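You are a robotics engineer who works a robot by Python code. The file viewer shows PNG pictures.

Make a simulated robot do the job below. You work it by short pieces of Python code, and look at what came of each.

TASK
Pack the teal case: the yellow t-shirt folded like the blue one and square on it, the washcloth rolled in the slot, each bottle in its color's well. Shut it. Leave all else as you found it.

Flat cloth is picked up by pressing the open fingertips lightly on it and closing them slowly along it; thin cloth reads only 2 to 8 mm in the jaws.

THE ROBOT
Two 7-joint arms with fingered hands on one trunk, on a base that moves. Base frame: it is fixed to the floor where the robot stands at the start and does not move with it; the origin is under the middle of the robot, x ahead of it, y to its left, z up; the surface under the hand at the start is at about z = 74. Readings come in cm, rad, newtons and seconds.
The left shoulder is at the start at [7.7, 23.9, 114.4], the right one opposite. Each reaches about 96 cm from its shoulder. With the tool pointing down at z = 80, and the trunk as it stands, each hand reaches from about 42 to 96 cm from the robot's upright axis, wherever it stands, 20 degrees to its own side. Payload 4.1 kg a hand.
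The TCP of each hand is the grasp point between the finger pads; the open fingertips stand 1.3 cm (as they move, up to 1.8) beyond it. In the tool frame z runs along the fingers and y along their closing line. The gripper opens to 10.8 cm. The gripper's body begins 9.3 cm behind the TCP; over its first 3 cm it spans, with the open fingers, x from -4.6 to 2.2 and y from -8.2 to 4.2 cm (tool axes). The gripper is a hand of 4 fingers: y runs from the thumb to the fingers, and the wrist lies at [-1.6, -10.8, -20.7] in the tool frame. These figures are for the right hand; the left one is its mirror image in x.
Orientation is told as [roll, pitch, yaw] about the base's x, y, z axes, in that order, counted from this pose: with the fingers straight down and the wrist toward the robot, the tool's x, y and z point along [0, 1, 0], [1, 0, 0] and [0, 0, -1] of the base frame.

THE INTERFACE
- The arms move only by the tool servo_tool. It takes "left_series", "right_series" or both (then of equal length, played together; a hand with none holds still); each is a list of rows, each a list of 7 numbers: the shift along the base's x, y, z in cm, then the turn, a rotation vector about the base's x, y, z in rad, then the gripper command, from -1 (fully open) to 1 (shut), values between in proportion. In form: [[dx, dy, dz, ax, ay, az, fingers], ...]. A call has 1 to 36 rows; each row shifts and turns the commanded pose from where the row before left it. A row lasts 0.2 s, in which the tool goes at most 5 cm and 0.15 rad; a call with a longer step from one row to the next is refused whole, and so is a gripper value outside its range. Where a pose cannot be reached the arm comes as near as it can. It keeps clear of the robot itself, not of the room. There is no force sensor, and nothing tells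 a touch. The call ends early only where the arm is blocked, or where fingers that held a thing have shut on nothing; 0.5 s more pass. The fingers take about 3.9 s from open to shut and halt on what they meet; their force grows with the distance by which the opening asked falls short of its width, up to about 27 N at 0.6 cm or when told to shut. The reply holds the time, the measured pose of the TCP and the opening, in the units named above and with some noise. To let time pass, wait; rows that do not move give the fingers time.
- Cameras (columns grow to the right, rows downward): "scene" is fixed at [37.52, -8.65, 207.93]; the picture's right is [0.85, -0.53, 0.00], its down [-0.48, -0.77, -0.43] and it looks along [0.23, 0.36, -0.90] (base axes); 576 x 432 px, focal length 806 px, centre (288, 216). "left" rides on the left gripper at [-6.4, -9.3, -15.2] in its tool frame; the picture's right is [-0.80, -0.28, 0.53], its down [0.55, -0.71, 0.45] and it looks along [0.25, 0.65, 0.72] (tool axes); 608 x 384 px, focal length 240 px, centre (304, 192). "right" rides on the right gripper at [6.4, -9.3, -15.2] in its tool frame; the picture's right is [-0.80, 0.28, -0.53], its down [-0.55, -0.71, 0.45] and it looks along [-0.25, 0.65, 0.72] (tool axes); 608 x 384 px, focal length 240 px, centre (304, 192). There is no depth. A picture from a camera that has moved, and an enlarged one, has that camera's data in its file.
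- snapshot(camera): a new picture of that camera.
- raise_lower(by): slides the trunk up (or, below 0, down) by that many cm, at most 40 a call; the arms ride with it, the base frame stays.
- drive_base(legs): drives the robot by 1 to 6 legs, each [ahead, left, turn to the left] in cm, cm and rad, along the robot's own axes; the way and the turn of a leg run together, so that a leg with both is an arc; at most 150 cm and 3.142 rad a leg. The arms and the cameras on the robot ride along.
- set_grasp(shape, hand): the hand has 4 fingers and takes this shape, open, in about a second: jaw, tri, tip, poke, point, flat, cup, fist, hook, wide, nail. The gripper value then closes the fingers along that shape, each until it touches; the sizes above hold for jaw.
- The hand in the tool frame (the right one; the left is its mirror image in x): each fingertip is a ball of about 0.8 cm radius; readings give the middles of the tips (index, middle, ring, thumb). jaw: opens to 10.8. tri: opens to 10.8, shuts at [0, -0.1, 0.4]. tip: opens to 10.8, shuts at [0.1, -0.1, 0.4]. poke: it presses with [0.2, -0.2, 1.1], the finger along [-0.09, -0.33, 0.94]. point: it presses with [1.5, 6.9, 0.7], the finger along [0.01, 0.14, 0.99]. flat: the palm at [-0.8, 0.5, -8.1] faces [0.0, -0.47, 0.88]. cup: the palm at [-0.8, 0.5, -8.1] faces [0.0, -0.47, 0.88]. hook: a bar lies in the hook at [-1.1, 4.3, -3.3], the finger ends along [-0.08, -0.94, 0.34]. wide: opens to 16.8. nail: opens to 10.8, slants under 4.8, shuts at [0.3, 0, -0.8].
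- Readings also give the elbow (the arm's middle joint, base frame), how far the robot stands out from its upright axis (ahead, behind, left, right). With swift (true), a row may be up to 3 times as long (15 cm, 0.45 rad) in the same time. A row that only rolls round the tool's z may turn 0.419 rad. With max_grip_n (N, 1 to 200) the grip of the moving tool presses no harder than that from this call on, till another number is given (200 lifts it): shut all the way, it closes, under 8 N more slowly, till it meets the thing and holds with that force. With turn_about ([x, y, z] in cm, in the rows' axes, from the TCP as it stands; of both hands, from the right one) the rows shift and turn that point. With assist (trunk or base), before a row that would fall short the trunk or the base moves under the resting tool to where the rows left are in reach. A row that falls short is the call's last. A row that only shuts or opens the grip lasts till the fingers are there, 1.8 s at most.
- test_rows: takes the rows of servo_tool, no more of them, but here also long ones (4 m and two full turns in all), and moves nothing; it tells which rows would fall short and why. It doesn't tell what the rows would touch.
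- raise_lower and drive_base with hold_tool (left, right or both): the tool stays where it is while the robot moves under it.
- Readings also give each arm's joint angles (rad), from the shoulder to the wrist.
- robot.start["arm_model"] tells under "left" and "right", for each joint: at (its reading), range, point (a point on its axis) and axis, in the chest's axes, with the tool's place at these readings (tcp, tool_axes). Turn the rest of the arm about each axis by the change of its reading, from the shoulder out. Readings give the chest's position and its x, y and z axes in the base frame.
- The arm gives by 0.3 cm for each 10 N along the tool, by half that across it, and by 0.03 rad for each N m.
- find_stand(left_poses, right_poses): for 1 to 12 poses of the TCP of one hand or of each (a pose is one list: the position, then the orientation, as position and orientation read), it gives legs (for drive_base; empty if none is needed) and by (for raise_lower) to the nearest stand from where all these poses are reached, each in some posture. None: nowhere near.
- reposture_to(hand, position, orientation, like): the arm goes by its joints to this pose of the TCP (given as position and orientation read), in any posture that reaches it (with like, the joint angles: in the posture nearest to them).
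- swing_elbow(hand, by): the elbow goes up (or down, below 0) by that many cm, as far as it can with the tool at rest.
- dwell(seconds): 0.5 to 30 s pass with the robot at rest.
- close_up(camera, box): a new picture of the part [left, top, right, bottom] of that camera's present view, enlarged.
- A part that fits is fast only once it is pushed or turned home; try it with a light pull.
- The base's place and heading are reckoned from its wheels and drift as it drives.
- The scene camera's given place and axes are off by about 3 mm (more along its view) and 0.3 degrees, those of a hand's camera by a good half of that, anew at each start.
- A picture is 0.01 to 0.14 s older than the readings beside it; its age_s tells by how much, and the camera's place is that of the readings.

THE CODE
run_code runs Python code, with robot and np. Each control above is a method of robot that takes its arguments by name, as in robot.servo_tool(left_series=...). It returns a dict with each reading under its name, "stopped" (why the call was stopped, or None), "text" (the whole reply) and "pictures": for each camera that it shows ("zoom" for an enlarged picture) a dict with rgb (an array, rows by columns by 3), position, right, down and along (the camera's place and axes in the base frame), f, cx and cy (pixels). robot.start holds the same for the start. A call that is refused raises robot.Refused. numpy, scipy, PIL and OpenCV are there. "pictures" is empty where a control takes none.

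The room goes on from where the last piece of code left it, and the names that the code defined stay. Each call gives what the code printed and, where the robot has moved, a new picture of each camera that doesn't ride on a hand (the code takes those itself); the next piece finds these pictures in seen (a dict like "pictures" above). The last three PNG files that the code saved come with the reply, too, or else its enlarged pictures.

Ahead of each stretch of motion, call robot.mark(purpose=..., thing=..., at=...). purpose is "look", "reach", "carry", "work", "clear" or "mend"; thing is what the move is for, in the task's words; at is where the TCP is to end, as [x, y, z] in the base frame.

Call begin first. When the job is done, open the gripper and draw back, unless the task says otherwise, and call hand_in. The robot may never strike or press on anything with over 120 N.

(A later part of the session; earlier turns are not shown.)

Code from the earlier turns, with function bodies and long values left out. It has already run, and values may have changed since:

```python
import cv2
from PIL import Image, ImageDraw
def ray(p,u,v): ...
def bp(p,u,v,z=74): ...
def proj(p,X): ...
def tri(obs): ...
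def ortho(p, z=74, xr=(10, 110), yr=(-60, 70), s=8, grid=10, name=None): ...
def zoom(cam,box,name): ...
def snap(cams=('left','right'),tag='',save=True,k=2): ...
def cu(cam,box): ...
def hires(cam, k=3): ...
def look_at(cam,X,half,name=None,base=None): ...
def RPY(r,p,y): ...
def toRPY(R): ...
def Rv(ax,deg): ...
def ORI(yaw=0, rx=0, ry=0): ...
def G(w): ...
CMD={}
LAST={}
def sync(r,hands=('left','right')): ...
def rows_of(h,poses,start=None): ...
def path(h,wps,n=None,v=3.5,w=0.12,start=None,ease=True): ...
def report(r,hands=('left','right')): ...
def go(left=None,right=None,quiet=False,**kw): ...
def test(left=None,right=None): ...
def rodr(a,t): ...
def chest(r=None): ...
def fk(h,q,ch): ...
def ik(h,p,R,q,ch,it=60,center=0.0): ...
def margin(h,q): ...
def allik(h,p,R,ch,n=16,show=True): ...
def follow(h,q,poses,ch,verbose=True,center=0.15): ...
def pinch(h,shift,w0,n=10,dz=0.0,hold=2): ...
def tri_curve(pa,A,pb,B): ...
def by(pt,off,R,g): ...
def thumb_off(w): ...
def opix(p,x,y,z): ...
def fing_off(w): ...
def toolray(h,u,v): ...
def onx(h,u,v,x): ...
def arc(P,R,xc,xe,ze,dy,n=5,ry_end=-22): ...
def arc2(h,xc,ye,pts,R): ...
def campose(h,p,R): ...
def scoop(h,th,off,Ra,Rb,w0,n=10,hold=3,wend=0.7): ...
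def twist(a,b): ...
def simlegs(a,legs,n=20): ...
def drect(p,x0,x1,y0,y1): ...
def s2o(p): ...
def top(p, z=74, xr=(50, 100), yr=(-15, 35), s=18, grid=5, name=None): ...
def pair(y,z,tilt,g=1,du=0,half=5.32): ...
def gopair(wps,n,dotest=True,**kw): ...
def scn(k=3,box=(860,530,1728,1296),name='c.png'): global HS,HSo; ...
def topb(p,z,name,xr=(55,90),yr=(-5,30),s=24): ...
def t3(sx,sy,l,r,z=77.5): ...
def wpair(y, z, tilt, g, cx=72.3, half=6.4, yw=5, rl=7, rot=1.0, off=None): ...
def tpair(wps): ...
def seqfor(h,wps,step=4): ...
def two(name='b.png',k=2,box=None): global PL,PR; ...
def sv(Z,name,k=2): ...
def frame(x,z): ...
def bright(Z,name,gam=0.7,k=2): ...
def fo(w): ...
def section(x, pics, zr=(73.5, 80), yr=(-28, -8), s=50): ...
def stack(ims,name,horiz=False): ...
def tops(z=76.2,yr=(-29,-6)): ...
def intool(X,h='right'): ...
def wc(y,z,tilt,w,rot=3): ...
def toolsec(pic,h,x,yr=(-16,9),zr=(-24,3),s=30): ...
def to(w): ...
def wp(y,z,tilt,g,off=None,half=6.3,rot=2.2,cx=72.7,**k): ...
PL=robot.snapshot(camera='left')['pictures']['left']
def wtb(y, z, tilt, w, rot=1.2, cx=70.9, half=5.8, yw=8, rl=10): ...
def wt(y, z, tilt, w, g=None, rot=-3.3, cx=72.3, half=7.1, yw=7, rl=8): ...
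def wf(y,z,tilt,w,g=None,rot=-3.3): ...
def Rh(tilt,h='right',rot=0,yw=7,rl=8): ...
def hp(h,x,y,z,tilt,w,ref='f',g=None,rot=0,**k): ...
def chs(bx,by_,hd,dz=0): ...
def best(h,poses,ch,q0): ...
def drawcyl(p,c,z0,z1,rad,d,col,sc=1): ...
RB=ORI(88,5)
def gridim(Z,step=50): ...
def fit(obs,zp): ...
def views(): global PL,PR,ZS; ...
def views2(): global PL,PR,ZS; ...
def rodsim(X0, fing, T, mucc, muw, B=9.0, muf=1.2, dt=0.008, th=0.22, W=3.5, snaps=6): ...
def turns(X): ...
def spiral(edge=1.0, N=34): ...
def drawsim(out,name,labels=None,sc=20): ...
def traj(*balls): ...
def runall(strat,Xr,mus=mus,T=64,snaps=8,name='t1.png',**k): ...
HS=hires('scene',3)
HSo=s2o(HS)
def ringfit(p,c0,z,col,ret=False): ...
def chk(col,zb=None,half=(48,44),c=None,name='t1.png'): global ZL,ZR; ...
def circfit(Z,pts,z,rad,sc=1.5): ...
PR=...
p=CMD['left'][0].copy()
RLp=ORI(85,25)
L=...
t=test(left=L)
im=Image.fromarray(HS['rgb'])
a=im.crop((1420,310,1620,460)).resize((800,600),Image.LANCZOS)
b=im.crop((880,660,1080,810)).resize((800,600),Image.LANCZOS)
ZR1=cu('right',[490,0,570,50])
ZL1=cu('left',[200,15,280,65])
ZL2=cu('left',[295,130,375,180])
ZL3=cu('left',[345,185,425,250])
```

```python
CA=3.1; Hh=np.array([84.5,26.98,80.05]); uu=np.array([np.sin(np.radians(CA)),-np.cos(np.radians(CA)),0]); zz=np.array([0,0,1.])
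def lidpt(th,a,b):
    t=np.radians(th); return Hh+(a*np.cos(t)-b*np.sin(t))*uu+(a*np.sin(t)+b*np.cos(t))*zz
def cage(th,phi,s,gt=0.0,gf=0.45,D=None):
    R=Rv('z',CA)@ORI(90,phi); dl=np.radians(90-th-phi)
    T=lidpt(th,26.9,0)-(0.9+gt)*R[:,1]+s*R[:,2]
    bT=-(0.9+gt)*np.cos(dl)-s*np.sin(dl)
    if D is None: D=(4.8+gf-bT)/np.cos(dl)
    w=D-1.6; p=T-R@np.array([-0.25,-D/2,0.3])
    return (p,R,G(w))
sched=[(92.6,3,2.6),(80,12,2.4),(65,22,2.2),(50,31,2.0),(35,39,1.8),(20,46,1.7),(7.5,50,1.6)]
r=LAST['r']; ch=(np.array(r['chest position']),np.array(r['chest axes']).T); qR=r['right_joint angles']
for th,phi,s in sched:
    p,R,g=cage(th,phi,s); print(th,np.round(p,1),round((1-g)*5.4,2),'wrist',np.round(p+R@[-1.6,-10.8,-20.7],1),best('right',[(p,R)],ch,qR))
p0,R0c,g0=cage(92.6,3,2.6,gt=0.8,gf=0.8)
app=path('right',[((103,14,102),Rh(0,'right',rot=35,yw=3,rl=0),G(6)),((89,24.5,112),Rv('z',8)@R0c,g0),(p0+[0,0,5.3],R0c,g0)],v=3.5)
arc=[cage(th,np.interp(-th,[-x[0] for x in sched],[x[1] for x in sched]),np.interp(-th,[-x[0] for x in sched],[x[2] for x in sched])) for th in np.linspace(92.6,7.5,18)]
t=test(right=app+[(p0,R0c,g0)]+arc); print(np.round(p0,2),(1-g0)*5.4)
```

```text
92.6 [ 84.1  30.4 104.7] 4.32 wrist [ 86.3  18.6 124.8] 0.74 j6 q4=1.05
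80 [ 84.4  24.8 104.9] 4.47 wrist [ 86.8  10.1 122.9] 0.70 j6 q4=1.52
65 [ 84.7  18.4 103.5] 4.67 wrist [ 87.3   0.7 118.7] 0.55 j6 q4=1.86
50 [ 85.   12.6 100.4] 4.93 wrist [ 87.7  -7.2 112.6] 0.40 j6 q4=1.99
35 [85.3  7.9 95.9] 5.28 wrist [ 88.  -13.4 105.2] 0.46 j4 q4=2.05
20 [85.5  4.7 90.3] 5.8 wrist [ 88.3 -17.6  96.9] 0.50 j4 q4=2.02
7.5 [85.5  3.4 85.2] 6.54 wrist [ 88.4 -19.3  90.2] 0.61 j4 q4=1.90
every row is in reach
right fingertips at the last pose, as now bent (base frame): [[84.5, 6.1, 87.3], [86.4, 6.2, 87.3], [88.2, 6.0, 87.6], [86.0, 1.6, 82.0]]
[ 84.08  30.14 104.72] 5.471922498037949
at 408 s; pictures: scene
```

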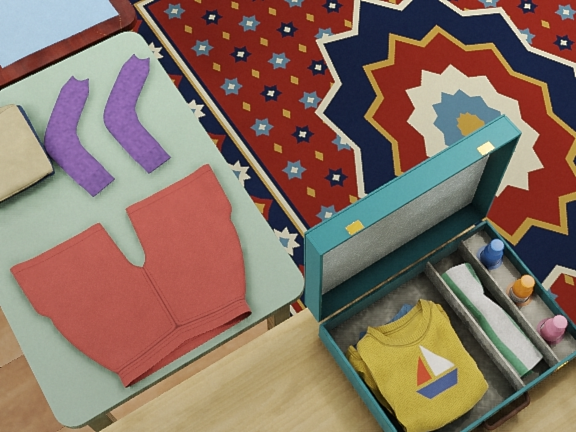

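```python
ERR=np.array([0.07,0.27,-0.2])
def cg(*a,**k):
    p,R,g=cage(*a,**k); return (p-ERR,R,g)
p0,R0c,g0=cg(92.6,3,2.6,gt=0.9,gf=0.9)
robot.mark(purpose='reach',thing='lid of the teal case',at=np.round(p0,1).tolist())
app=path('right',[((104,13.5,102),Rh(0,'right',rot=35,yw=3,rl=0),G(5.8)),((89,22.5,111.5),Rv('z',8)@R0c,g0),(p0+[0.5,-1,6.0],R0c,g0),(p0+[0,0,4.6],R0c,g0)],v=3.5)
t=test(right=app)
if 'every row' in t['text']:
    r=go(right=app); two()
```

```text
every row is in reach
right fingertips at the last pose, as now bent (base frame): [[83.0, 33.6, 109.1], [84.9, 33.7, 109.1], [86.7, 33.8, 109.5], [84.5, 26.7, 108.8]]
right pos [ 84.04  30.13 109.34] err [ 0.03  0.26 -0.18] roterr [0.004 0.    0.002] w 5.69 elbow [106.4, -6.5, 116.1]
   q [1.456, 0.539, -0.84, 1.03, 0.798, -1.426, 0.827]
   tips tool [[0.96, 3.58, 0.41], [-1.01, 3.53, 0.4], [-2.77, 3.61, 0.05], [-0.3, -3.69, 0.27]]
   tips base [[82.88, 33.67, 109.13], [84.85, 33.73, 109.14], [86.6, 33.89, 109.49], [84.55, 26.48, 108.86]]
t 411.9 stopped None chest [85.83, -59.16, 114.46]
at 412 s; pictures: scene, l.png, r.png
```

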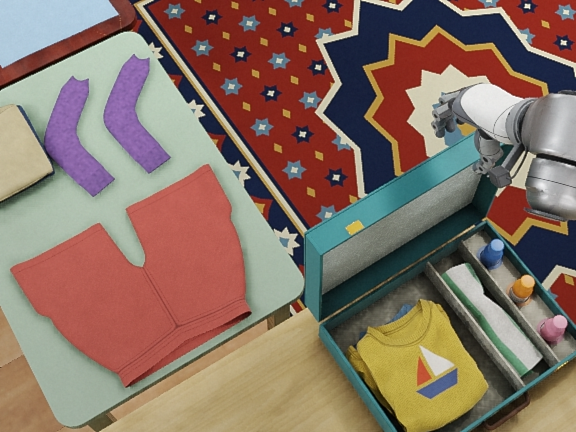

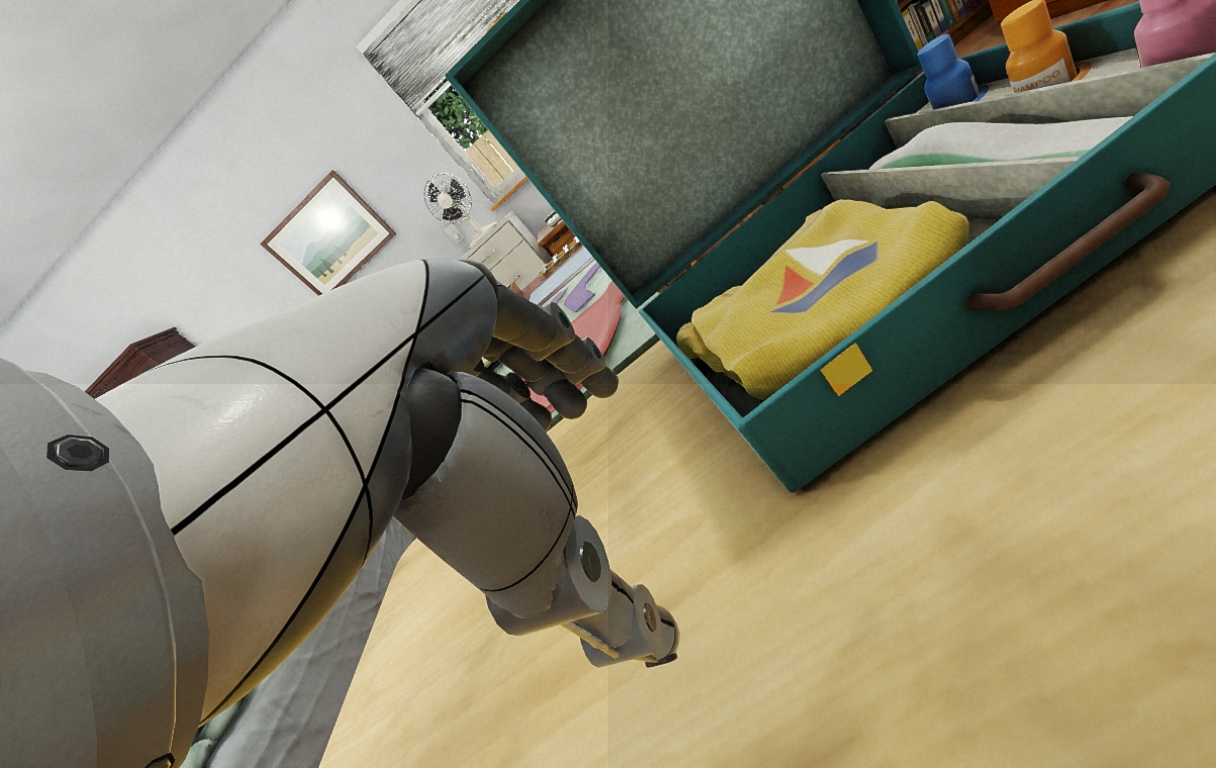

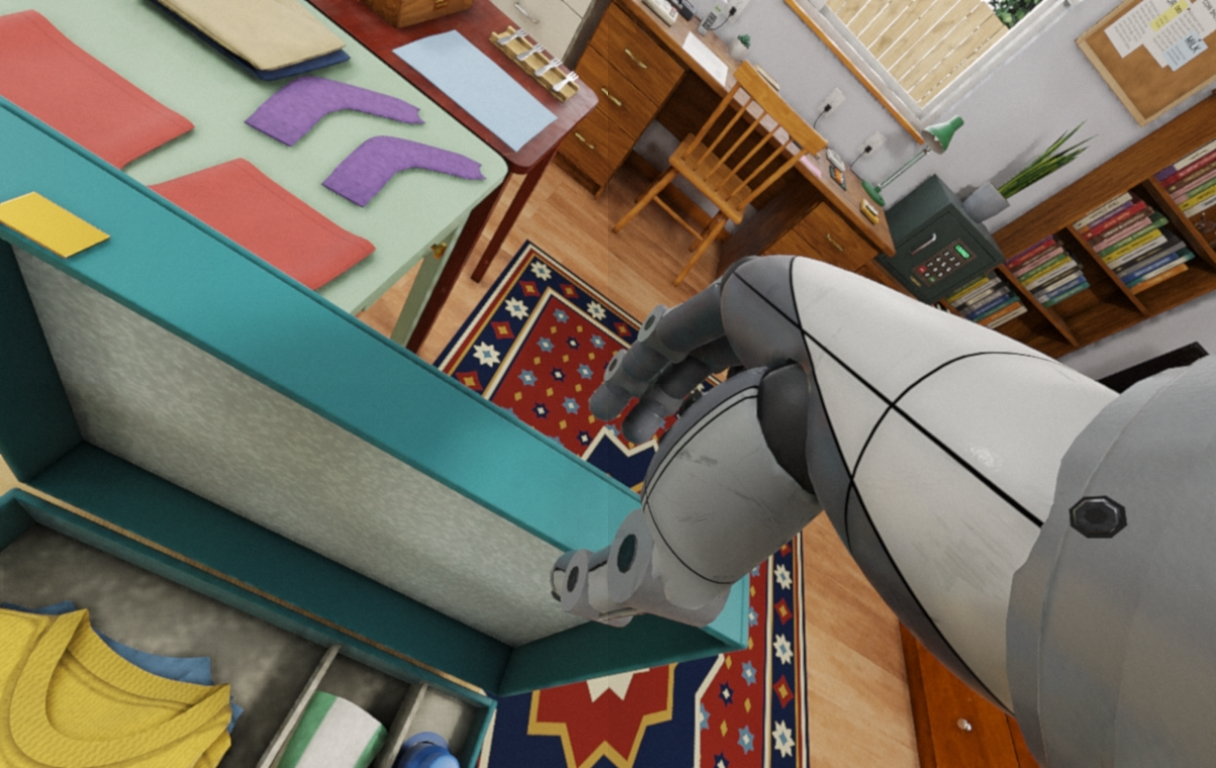

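```python
ex=np.array([np.cos(np.radians(CA)),np.sin(np.radians(CA)),0])
def lidov(P,th,name):
    im=Image.fromarray(P['rgb']).copy(); d=ImageDraw.Draw(im)
    def ln(A,B,c):
        Q=np.linspace(A,B,40); ok=(Q-P['position'])@P['along']>1
        if ok.sum()>1: d.line([tuple(x) for x in proj(P,Q[ok])],fill=c)
    l,rr=-25.3*ex,9.7*ex
    for a,b in ((26.9,0),(26.9,4),(0,0)): ln(lidpt(th,a,b)+l,lidpt(th,a,b)+rr,(255,0,0))
    for e in (l,rr):
        ln(lidpt(th,0,0)+e,lidpt(th,26.9,0)+e,(255,0,0)); ln(lidpt(th,26.9,0)+e,lidpt(th,26.9,4)+e,(255,0,0)); ln(lidpt(0,0,-.1)+e,lidpt(0,26.9,-.1)+e,(255,255,0))
    ln(lidpt(0,26.9,-.1)+l,lidpt(0,26.9,-.1)+rr,(255,255,0))
    im.save(name)
lidov(PR,92.6,'r.png'); lidov(PL,92.6,'l.png')
```

```text
at 412 s; pictures: r.png, l.png
```

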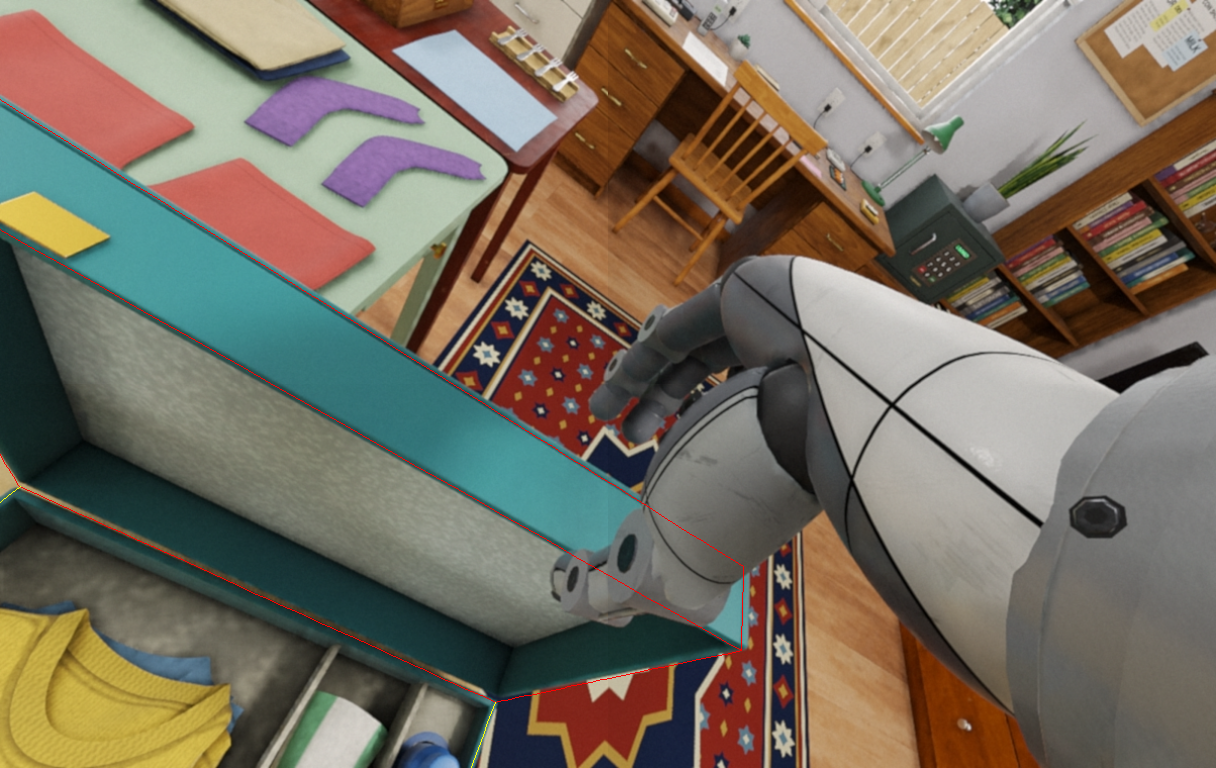

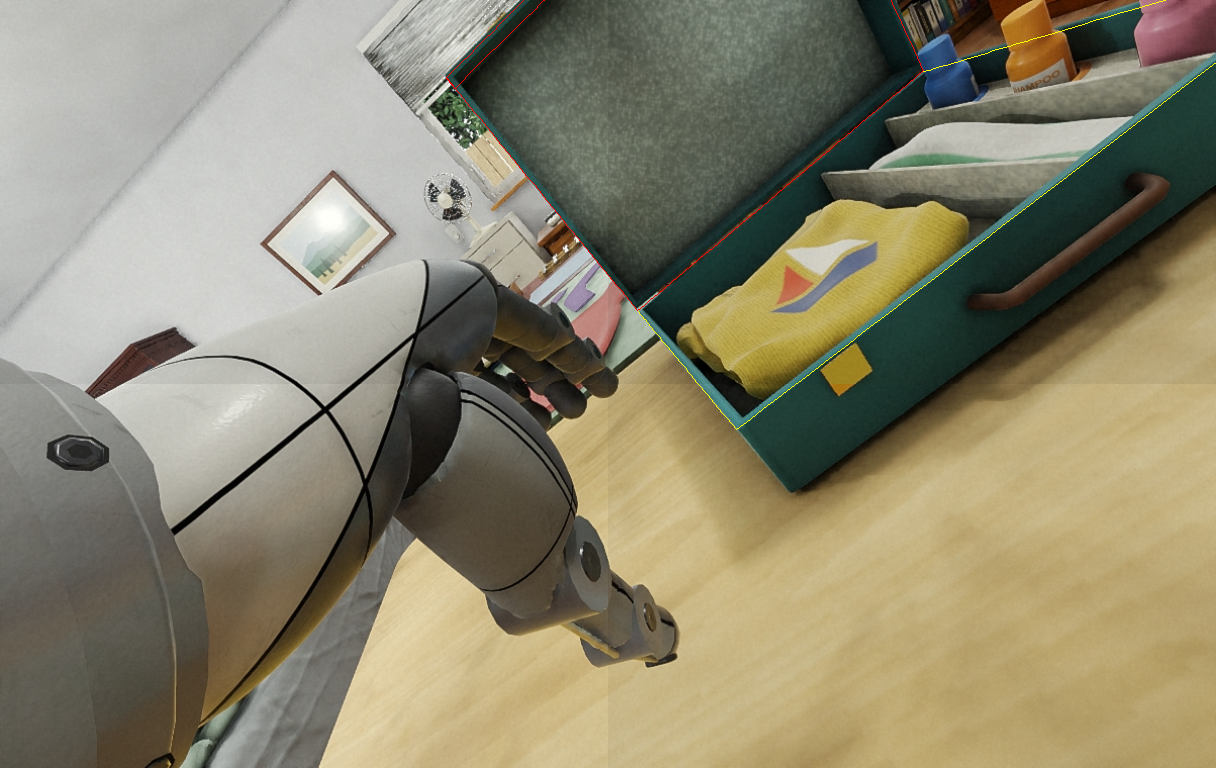

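```python
def sc_(th): return np.interp(-th,[-x[0] for x in sched],[x[1] for x in sched]),np.interp(-th,[-x[0] for x in sched],[x[2] for x in sched])
go(right=path('right',[(p0+[0,0,1.0],R0c,g0),cg(92.6,3,2.6,gt=0.3,gf=0.3)],v=1.6),quiet=True,max_grip_n=8)
robot.mark(purpose='work',thing='lid of the teal case',at=[85.5,3.4,85.2])
ths=92.6-(92.6-64)*(lambda t:0.5*t+0.5*(3*t*t-2*t**3))(np.arange(1,10)/9)
r=go(right=[cg(th,*sc_(th),gt=np.interp(th,[70,92.6],[0,0.2])) for th in ths]); two(); lidov(PR,64,'r.png'); lidov(PL,64,'l.png')
```

```text
right pos [ 84.71  17.94 103.4 ] err [ 0.04  0.23 -0.15] roterr [ 0.006 -0.002 -0.001] w 4.66 elbow [117.81, -9.5, 105.1]
   q [1.084, 0.728, -0.897, 1.873, 0.323, -1.555, 1.274]
   tips tool [[0.99, 3.14, 0.41], [-1.03, 3.04, 0.4], [-2.84, 3.2, 0.07], [-0.32, -3.11, 0.38]]
   tips base [[83.56, 20.93, 104.24], [85.58, 20.95, 104.22], [87.38, 21.06, 104.59], [85.18, 15.24, 101.84]]
t 415.9 stopped None chest [85.88, -59.24, 114.41]
at 416 s; pictures: scene, r.png, l.png
```

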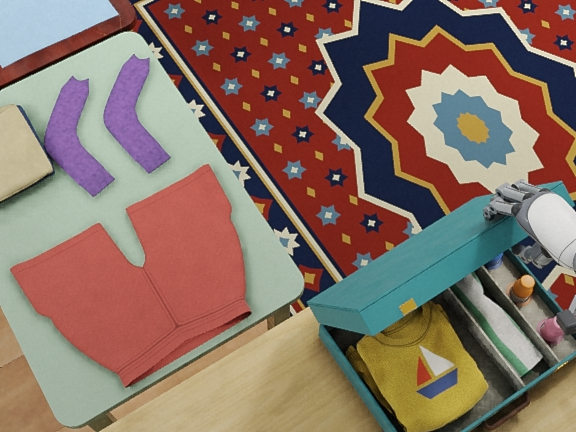

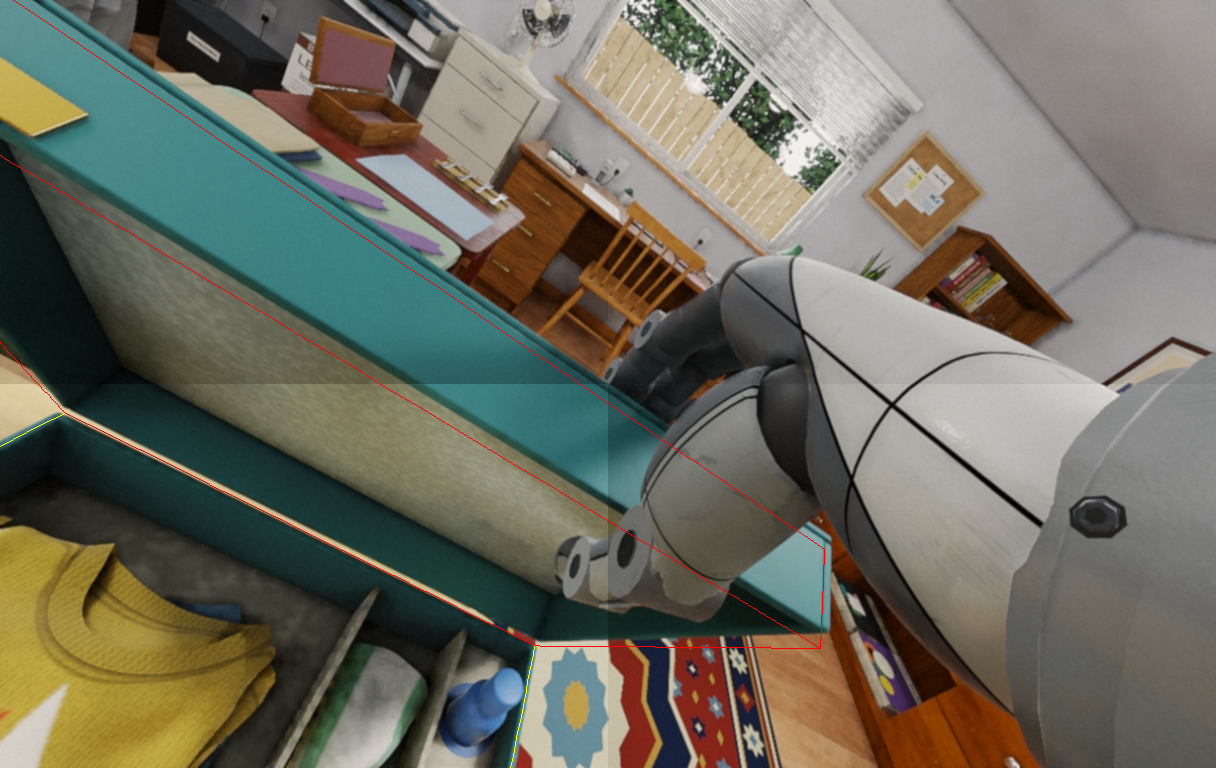

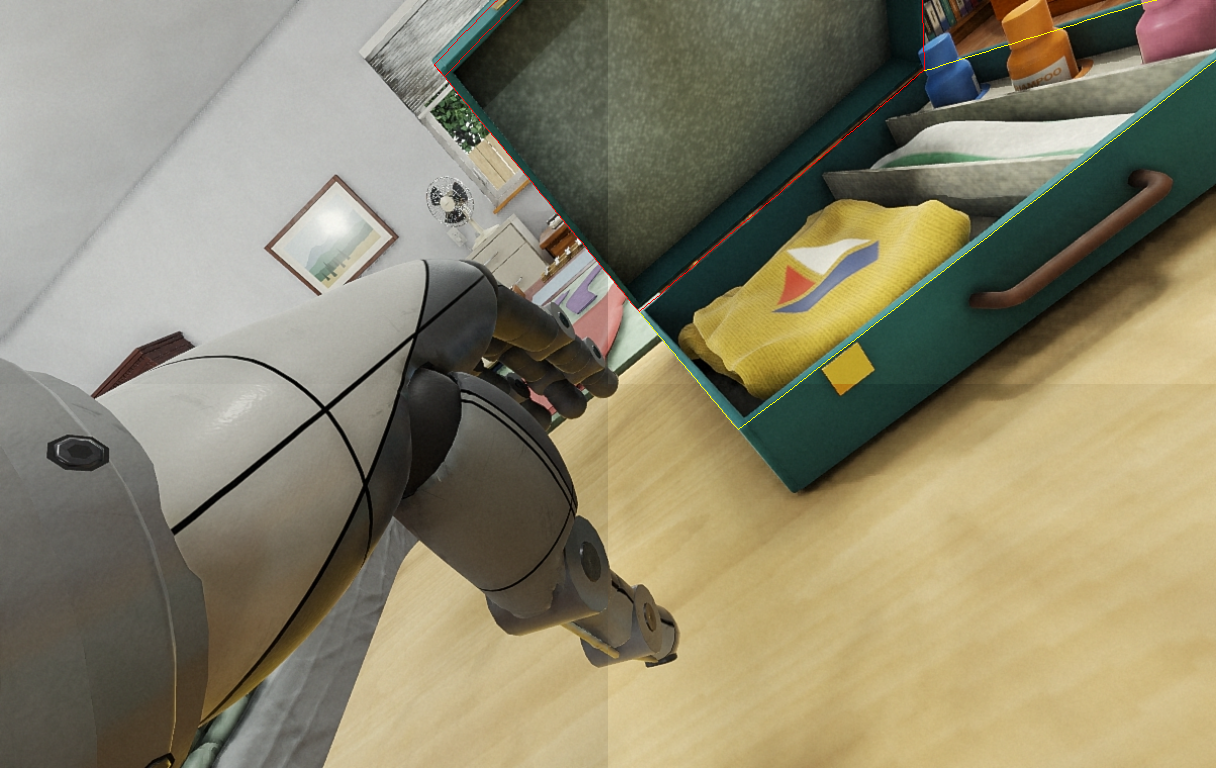

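```python
ths=64-(64-8)*(lambda t:0.55*t+0.45*(3*t*t-2*t**3))(np.arange(1,15)/14)
r=go(right=[cg(th,*sc_(th)) for th in ths]); two(); lidov(PR,8,'r.png'); lidov(PL,8,'l.png')
```

```text
right pos [85.53  3.33 85.29] err [ 0.07  0.21 -0.27] roterr [ 0.003 -0.002 -0.001] w 6.5 elbow [122.3, -18.9, 91.0]
   q [0.663, 0.689, -1.361, 1.981, -0.735, -1.588, 1.733]
   tips tool [[0.87, 4.02, 0.4], [-0.97, 4.01, 0.33], [-2.81, 4.1, 0.06], [-0.38, -3.97, 0.33]]
   tips base [[84.5, 6.17, 88.11], [86.34, 6.21, 88.15], [88.19, 6.16, 88.4], [86.04, 1.06, 82.04]]
t 419.1 stopped None chest [85.91, -59.3, 114.36]
at 419 s; pictures: scene, r.png, l.png
```

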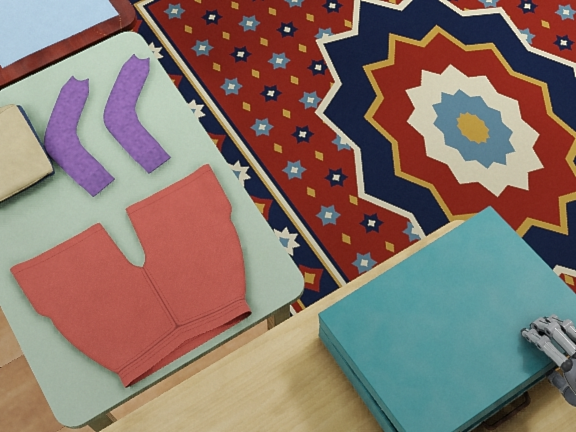

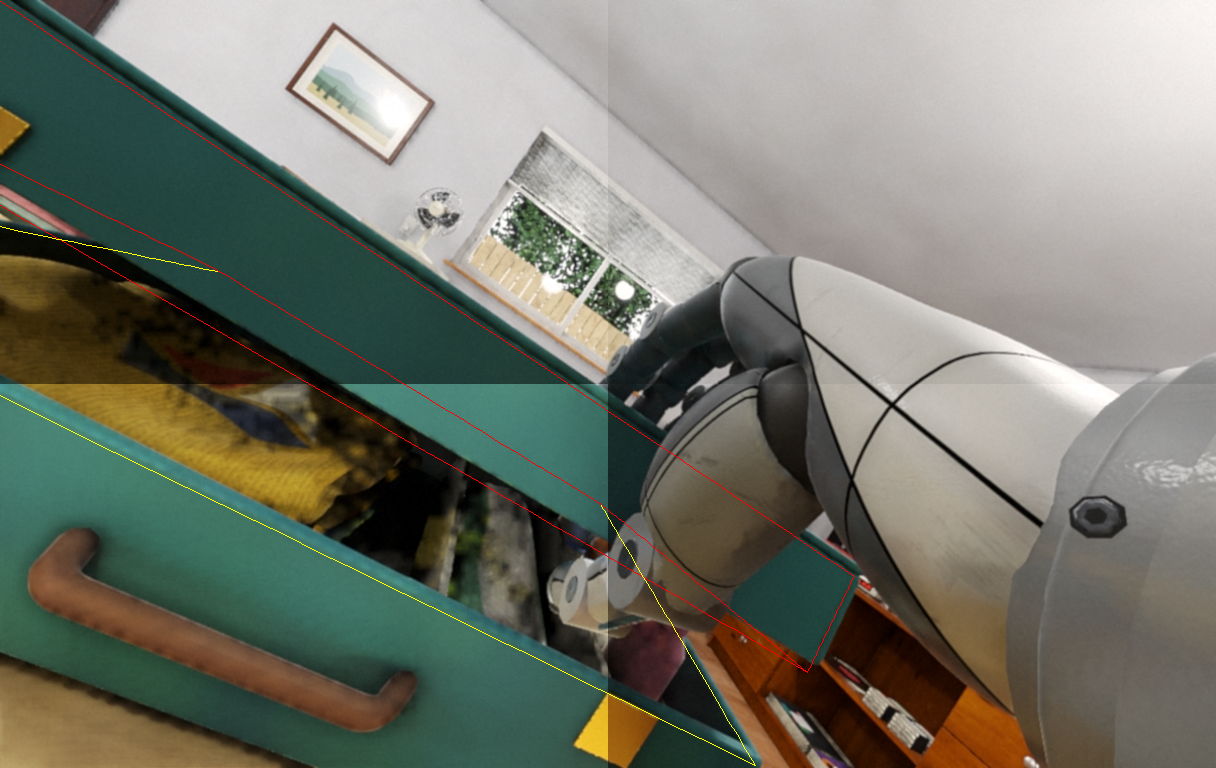

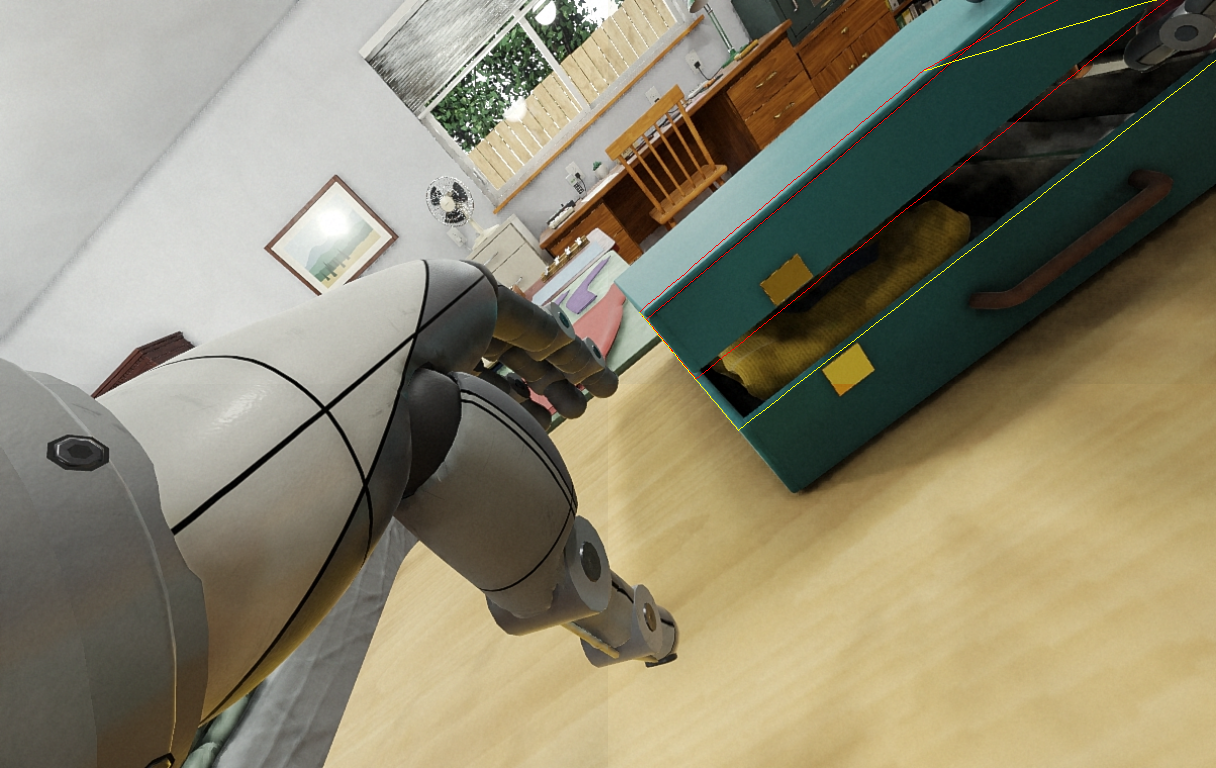

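```python
def fromT(y,z,phi,D=8.1,x=86.05):
    R=Rv('z',CA)@ORI(90,phi); return (np.array([x,y,z])-R@np.array([-0.35,-D/2,0.33])-ERR,R,G(D-1.6))
def fromF(y,z,phi,D=8.1,x=85.6):
    R=Rv('z',CA)@ORI(90,phi); return (np.array([x,y,z])-R@np.array([0,D/2,0.38])-ERR,R,G(D-1.6))
robot.mark(purpose='work',thing='lid of the teal case',at=[85.8,1,82.8])
Rr=path('right',[fromT(-0.25,81.55,49.5,x=86.15),fromT(-1.1,81.0,47,x=86.2),fromF(4.3,84.8,34,x=85.6)],v=0.7,w=0.05)
print(len(Rr),[np.round(x[0],1) for x in Rr[::3]])
t=test(right=Rr)
if 'every row' in t['text']:
    r=go(right=Rr); two(); lidov(PR,0,'r.png'); Z=cu('left',[330,100,480,220]); sv(Z,'t1.png')
```

```text
11 [array([85.5,  2.8, 85.5]), array([85.6,  1.4, 84.7]), array([85.7,  0.7, 83.7]), array([85.7,  0.5, 83.1])]
every row is in reach
right fingertips at the last pose, as now bent (base frame): [[84.7, 4.3, 84.8], [86.6, 4.4, 84.8], [88.4, 4.3, 85.1], [86.3, -2.4, 80.3]]
right pos [85.74  0.65 83.31] err [0.02 0.18 0.26] roterr [0.021 0.001 0.002] w 6.48 elbow [122.5, -19.4, 90.6]
   q [0.639, 0.688, -1.299, 2.114, -0.476, -1.632, 1.623]
   tips tool [[0.89, 4.04, 0.36], [-0.97, 4.01, 0.33], [-2.81, 4.1, 0.06], [-0.38, -3.97, 0.33]]
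   tips base [[84.65, 4.1, 85.34], [86.51, 4.17, 85.35], [88.36, 4.19, 85.62], [86.29, -2.38, 80.75]]
t 421.8 stopped None chest [85.92, -59.41, 114.39]
at 422 s; pictures: scene, l.png, r.png, t1.png
```

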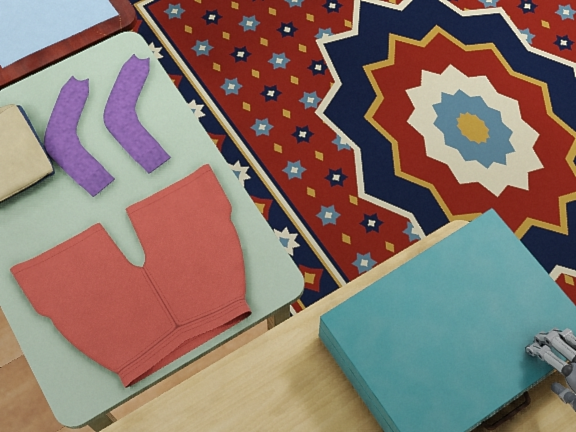

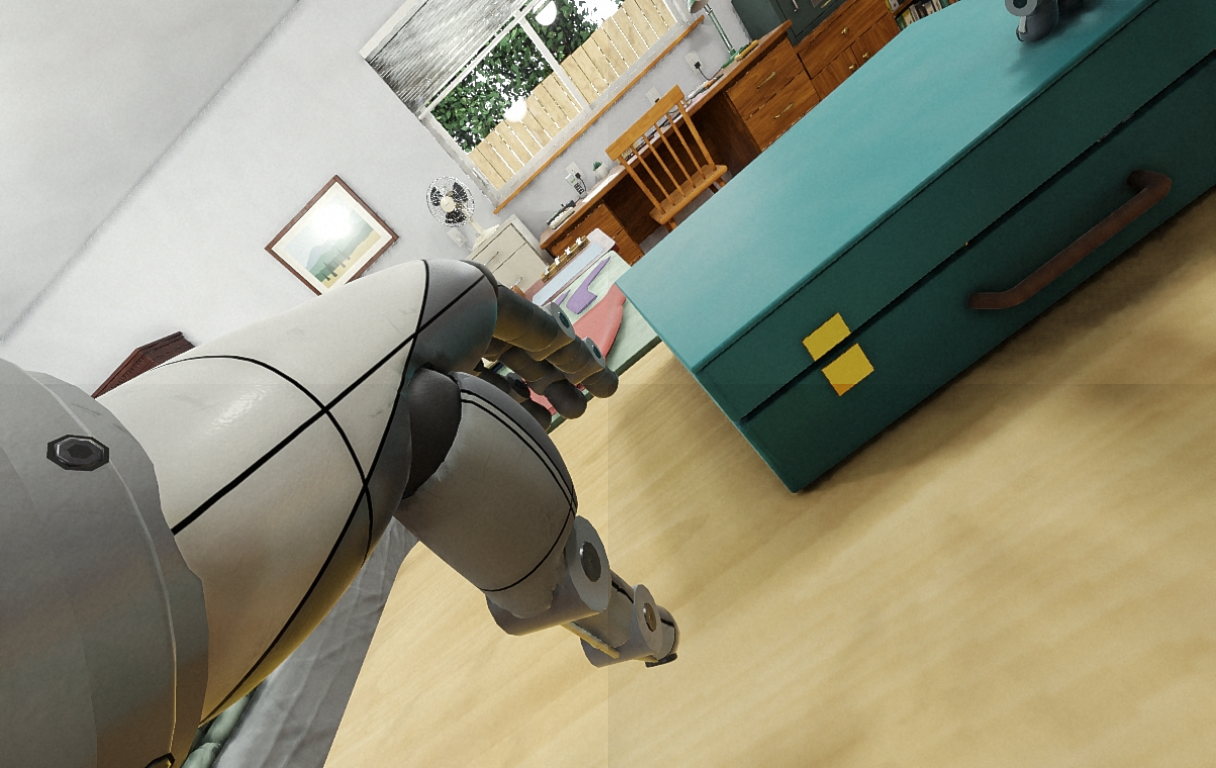

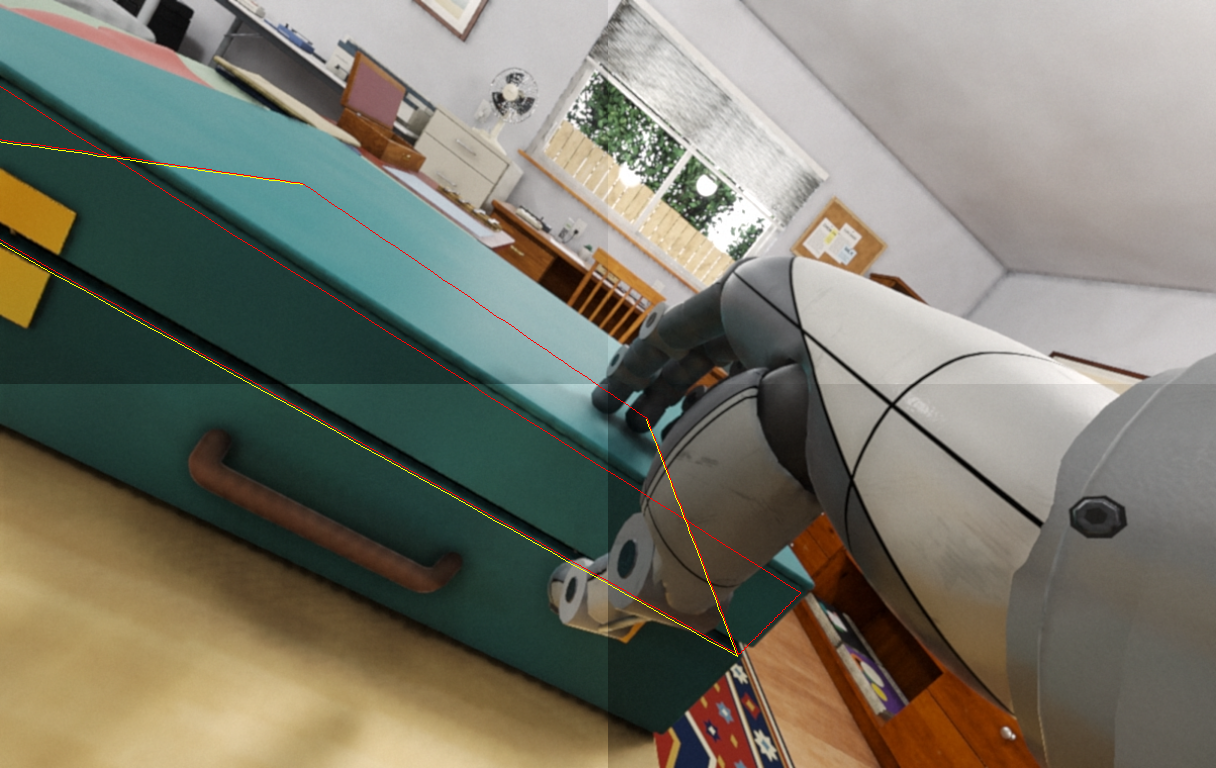

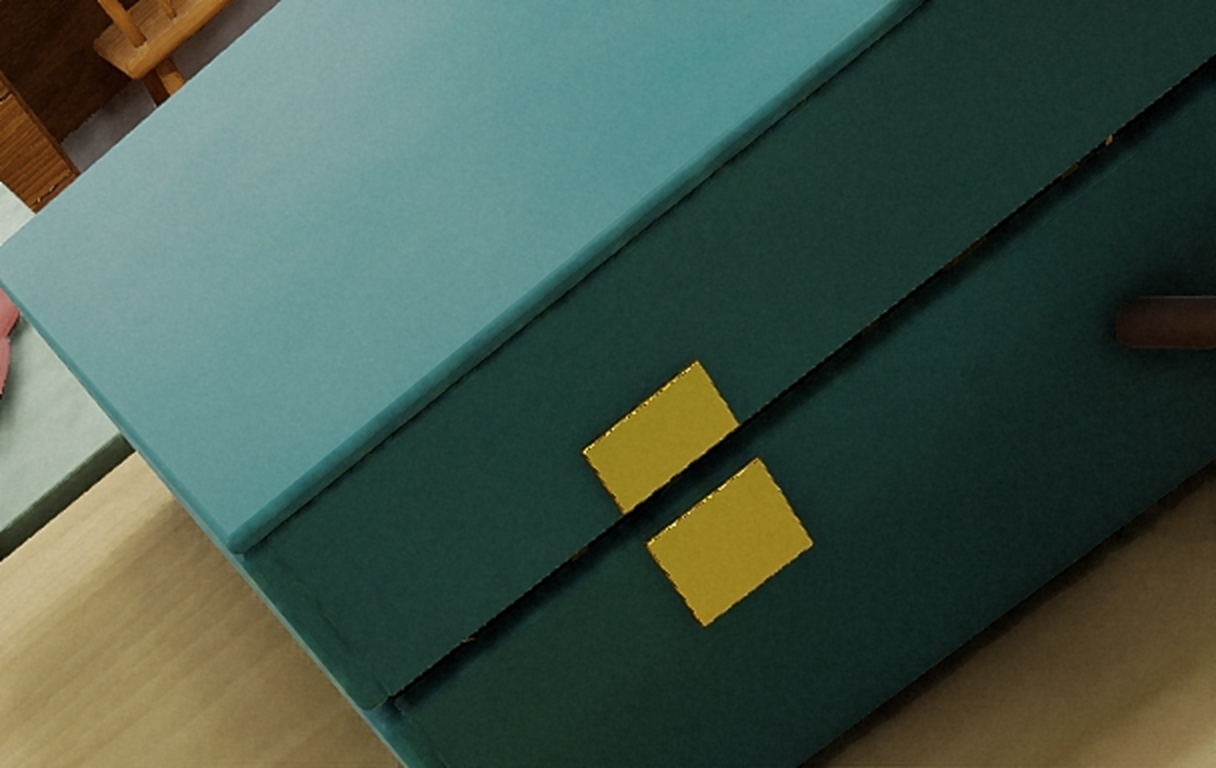

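```python
Z=s2o(cu('scene',[310,300,410,432])); bright(Z,'t1.png',0.7)
Z2_=cu('left',[300,130,390,220]); bright(Z2_,'t2.png',0.6)
ZG=cu('left',[380,140,460,205]); bright(ZG,'t3.png',0.6)
def onfront(P,u,v,off=0.0):
    n=uu; p0_=lidpt(0,26.9+off,0); d=ray(P,u,v); return P['position']+d*((p0_-P['position'])@n)/(d@n)
Zk=robot.close_up(camera='left',box=[330,100,480,220])['pictures']['zoom']
for nm,(u,v) in dict(lidplate_top=(697,362),lidplate_bot=(739,426),baseplate_top=(759,458),baseplate_bot=(813,543),lidtop=(237,545),lidrim=(385,702),baserim=(400,708)).items(): print(nm,np.round(onfront(Zk,u/2,v/2,0.15 if 'plate' in nm else 0),2))
```

```text
lidplate_top [68.13 -1.   81.92]
lidplate_bot [68.15 -0.99 80.51]
baseplate_top [68.15 -0.99 79.8 ]
baseplate_bot [68.17 -0.99 77.82]
lidtop [60.91 -1.24 84.39]
lidrim [61.15 -1.22 80.4 ]
baserim [61.28 -1.22 80.12]
at 422 s; pictures: t1.png, t2.png, t3.png
```

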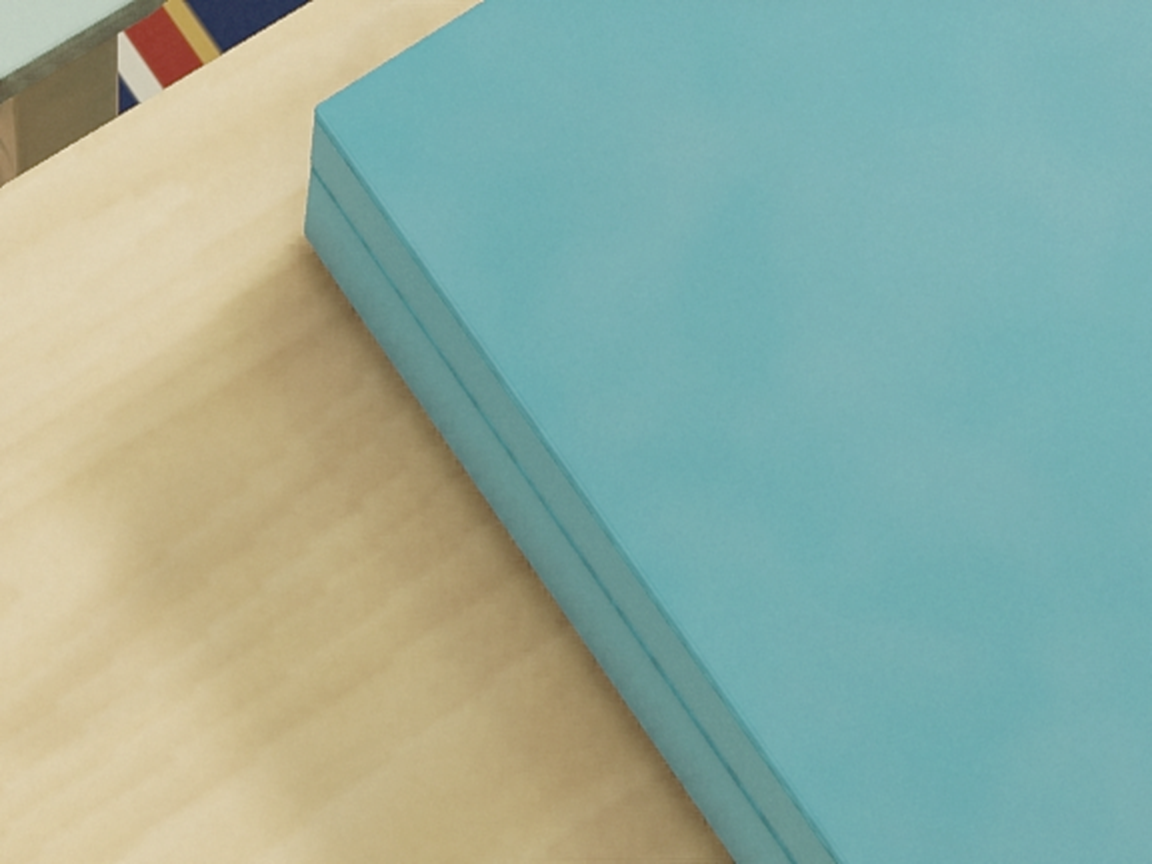

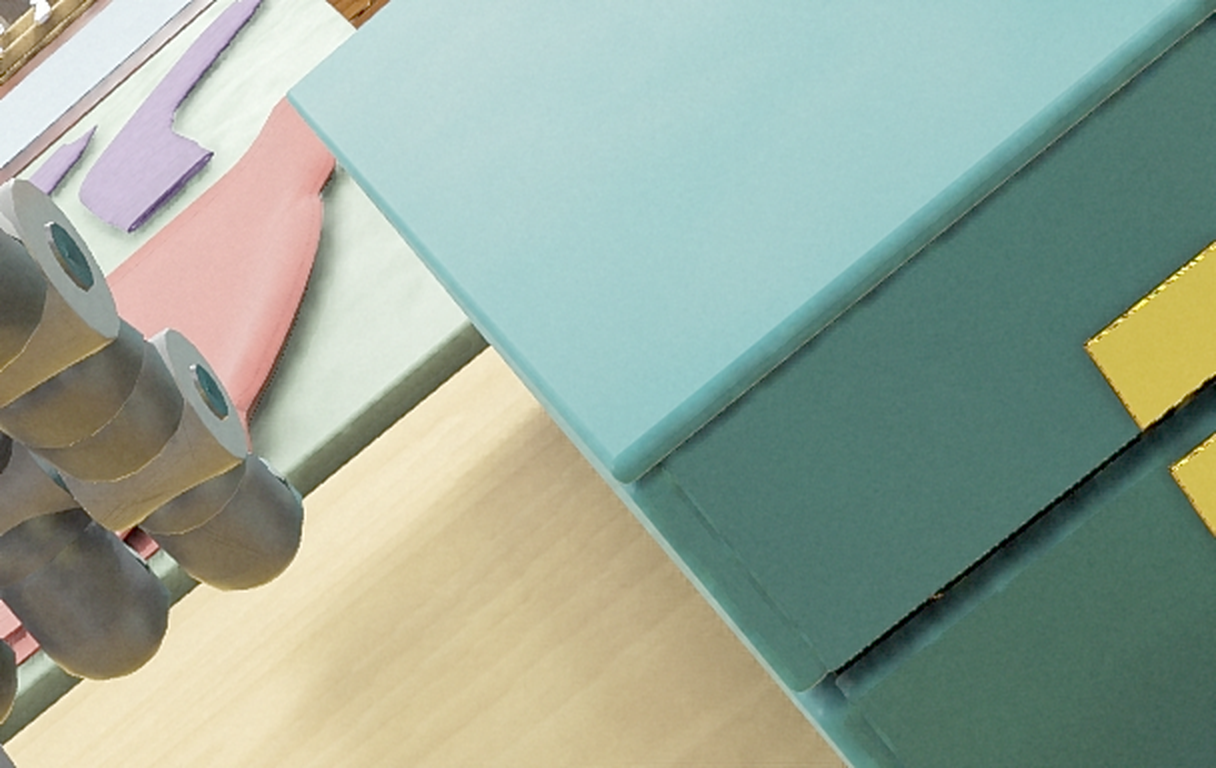

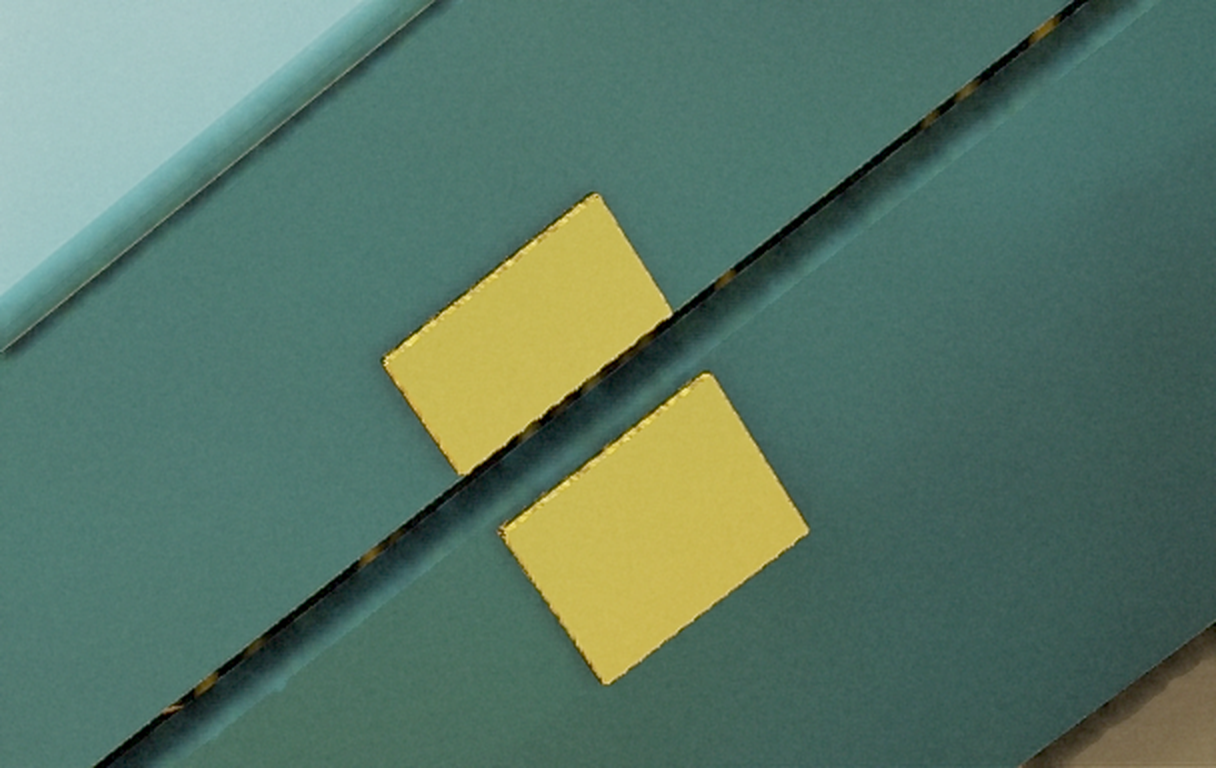

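```python
d=ray(Z2_,290/2,96/2); n=uu; P0=Z2_['position']; X=P0+d*((lidpt(0,0,0)-P0)@n)/(d@n); print('back top',np.round(X,2)); print('front top',np.round(onfront(Z2_,622/2,462/2),2))
def plategap(name=None):
    Z=cu('left',[380,140,460,205]); im=Z['rgb'].astype(float); m=((im[...,0]-im[...,2])>45)&(im[...,0]>70)
    n_,lab,st,ce=cv2.connectedComponentsWithStats(m.astype(np.uint8)); idx=np.argsort(-st[1:,4])[:3]+1; out=[]
    for i in idx:
        if st[i,4]>1500 and st[i,0]>5 and st[i,0]+st[i,2]<600: out.append(np.round(onfront(Z,*(ce[i]+.5),0.15),2))
    if name: bright(Z,name,0.6)
    return out
print(plategap())
robot.mark(purpose='work',thing='lid of the teal case (press home)',at=[85.7,0.6,82.9])
p,R,g=CMD['right']
r=go(right=path('right',[(p+[0,0,-0.7],R,g)],n=4),max_grip_n=200)
print(plategap('t1.png'))
```

```text
back top [59.31 25.62 84.11]
front top [60.94 -1.24 84.51]
[array([67.07, -1.05, 78.84]), array([67.07, -1.05, 81.24])]
right pos [85.74  0.62 83.01] err [0.02 0.15 0.66] roterr [0.031 0.003 0.003] w 6.52 elbow [122.5, -19.6, 90.4]
   q [0.634, 0.684, -1.304, 2.1, -0.496, -1.621, 1.632]
   tips tool [[0.81, 4.0, 0.3], [-0.93, 4.18, 0.45], [-2.81, 4.1, 0.06], [-0.38, -3.97, 0.33]]
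   tips base [[84.74, 3.99, 85.11], [86.46, 4.32, 85.09], [88.36, 4.14, 85.36], [86.29, -2.38, 80.42]]
t 423.1 stopped None chest [85.94, -59.51, 114.39]
[array([67.06, -1.05, 78.81]), array([67.06, -1.05, 80.93])]
at 423 s; pictures: scene, t1.png
```

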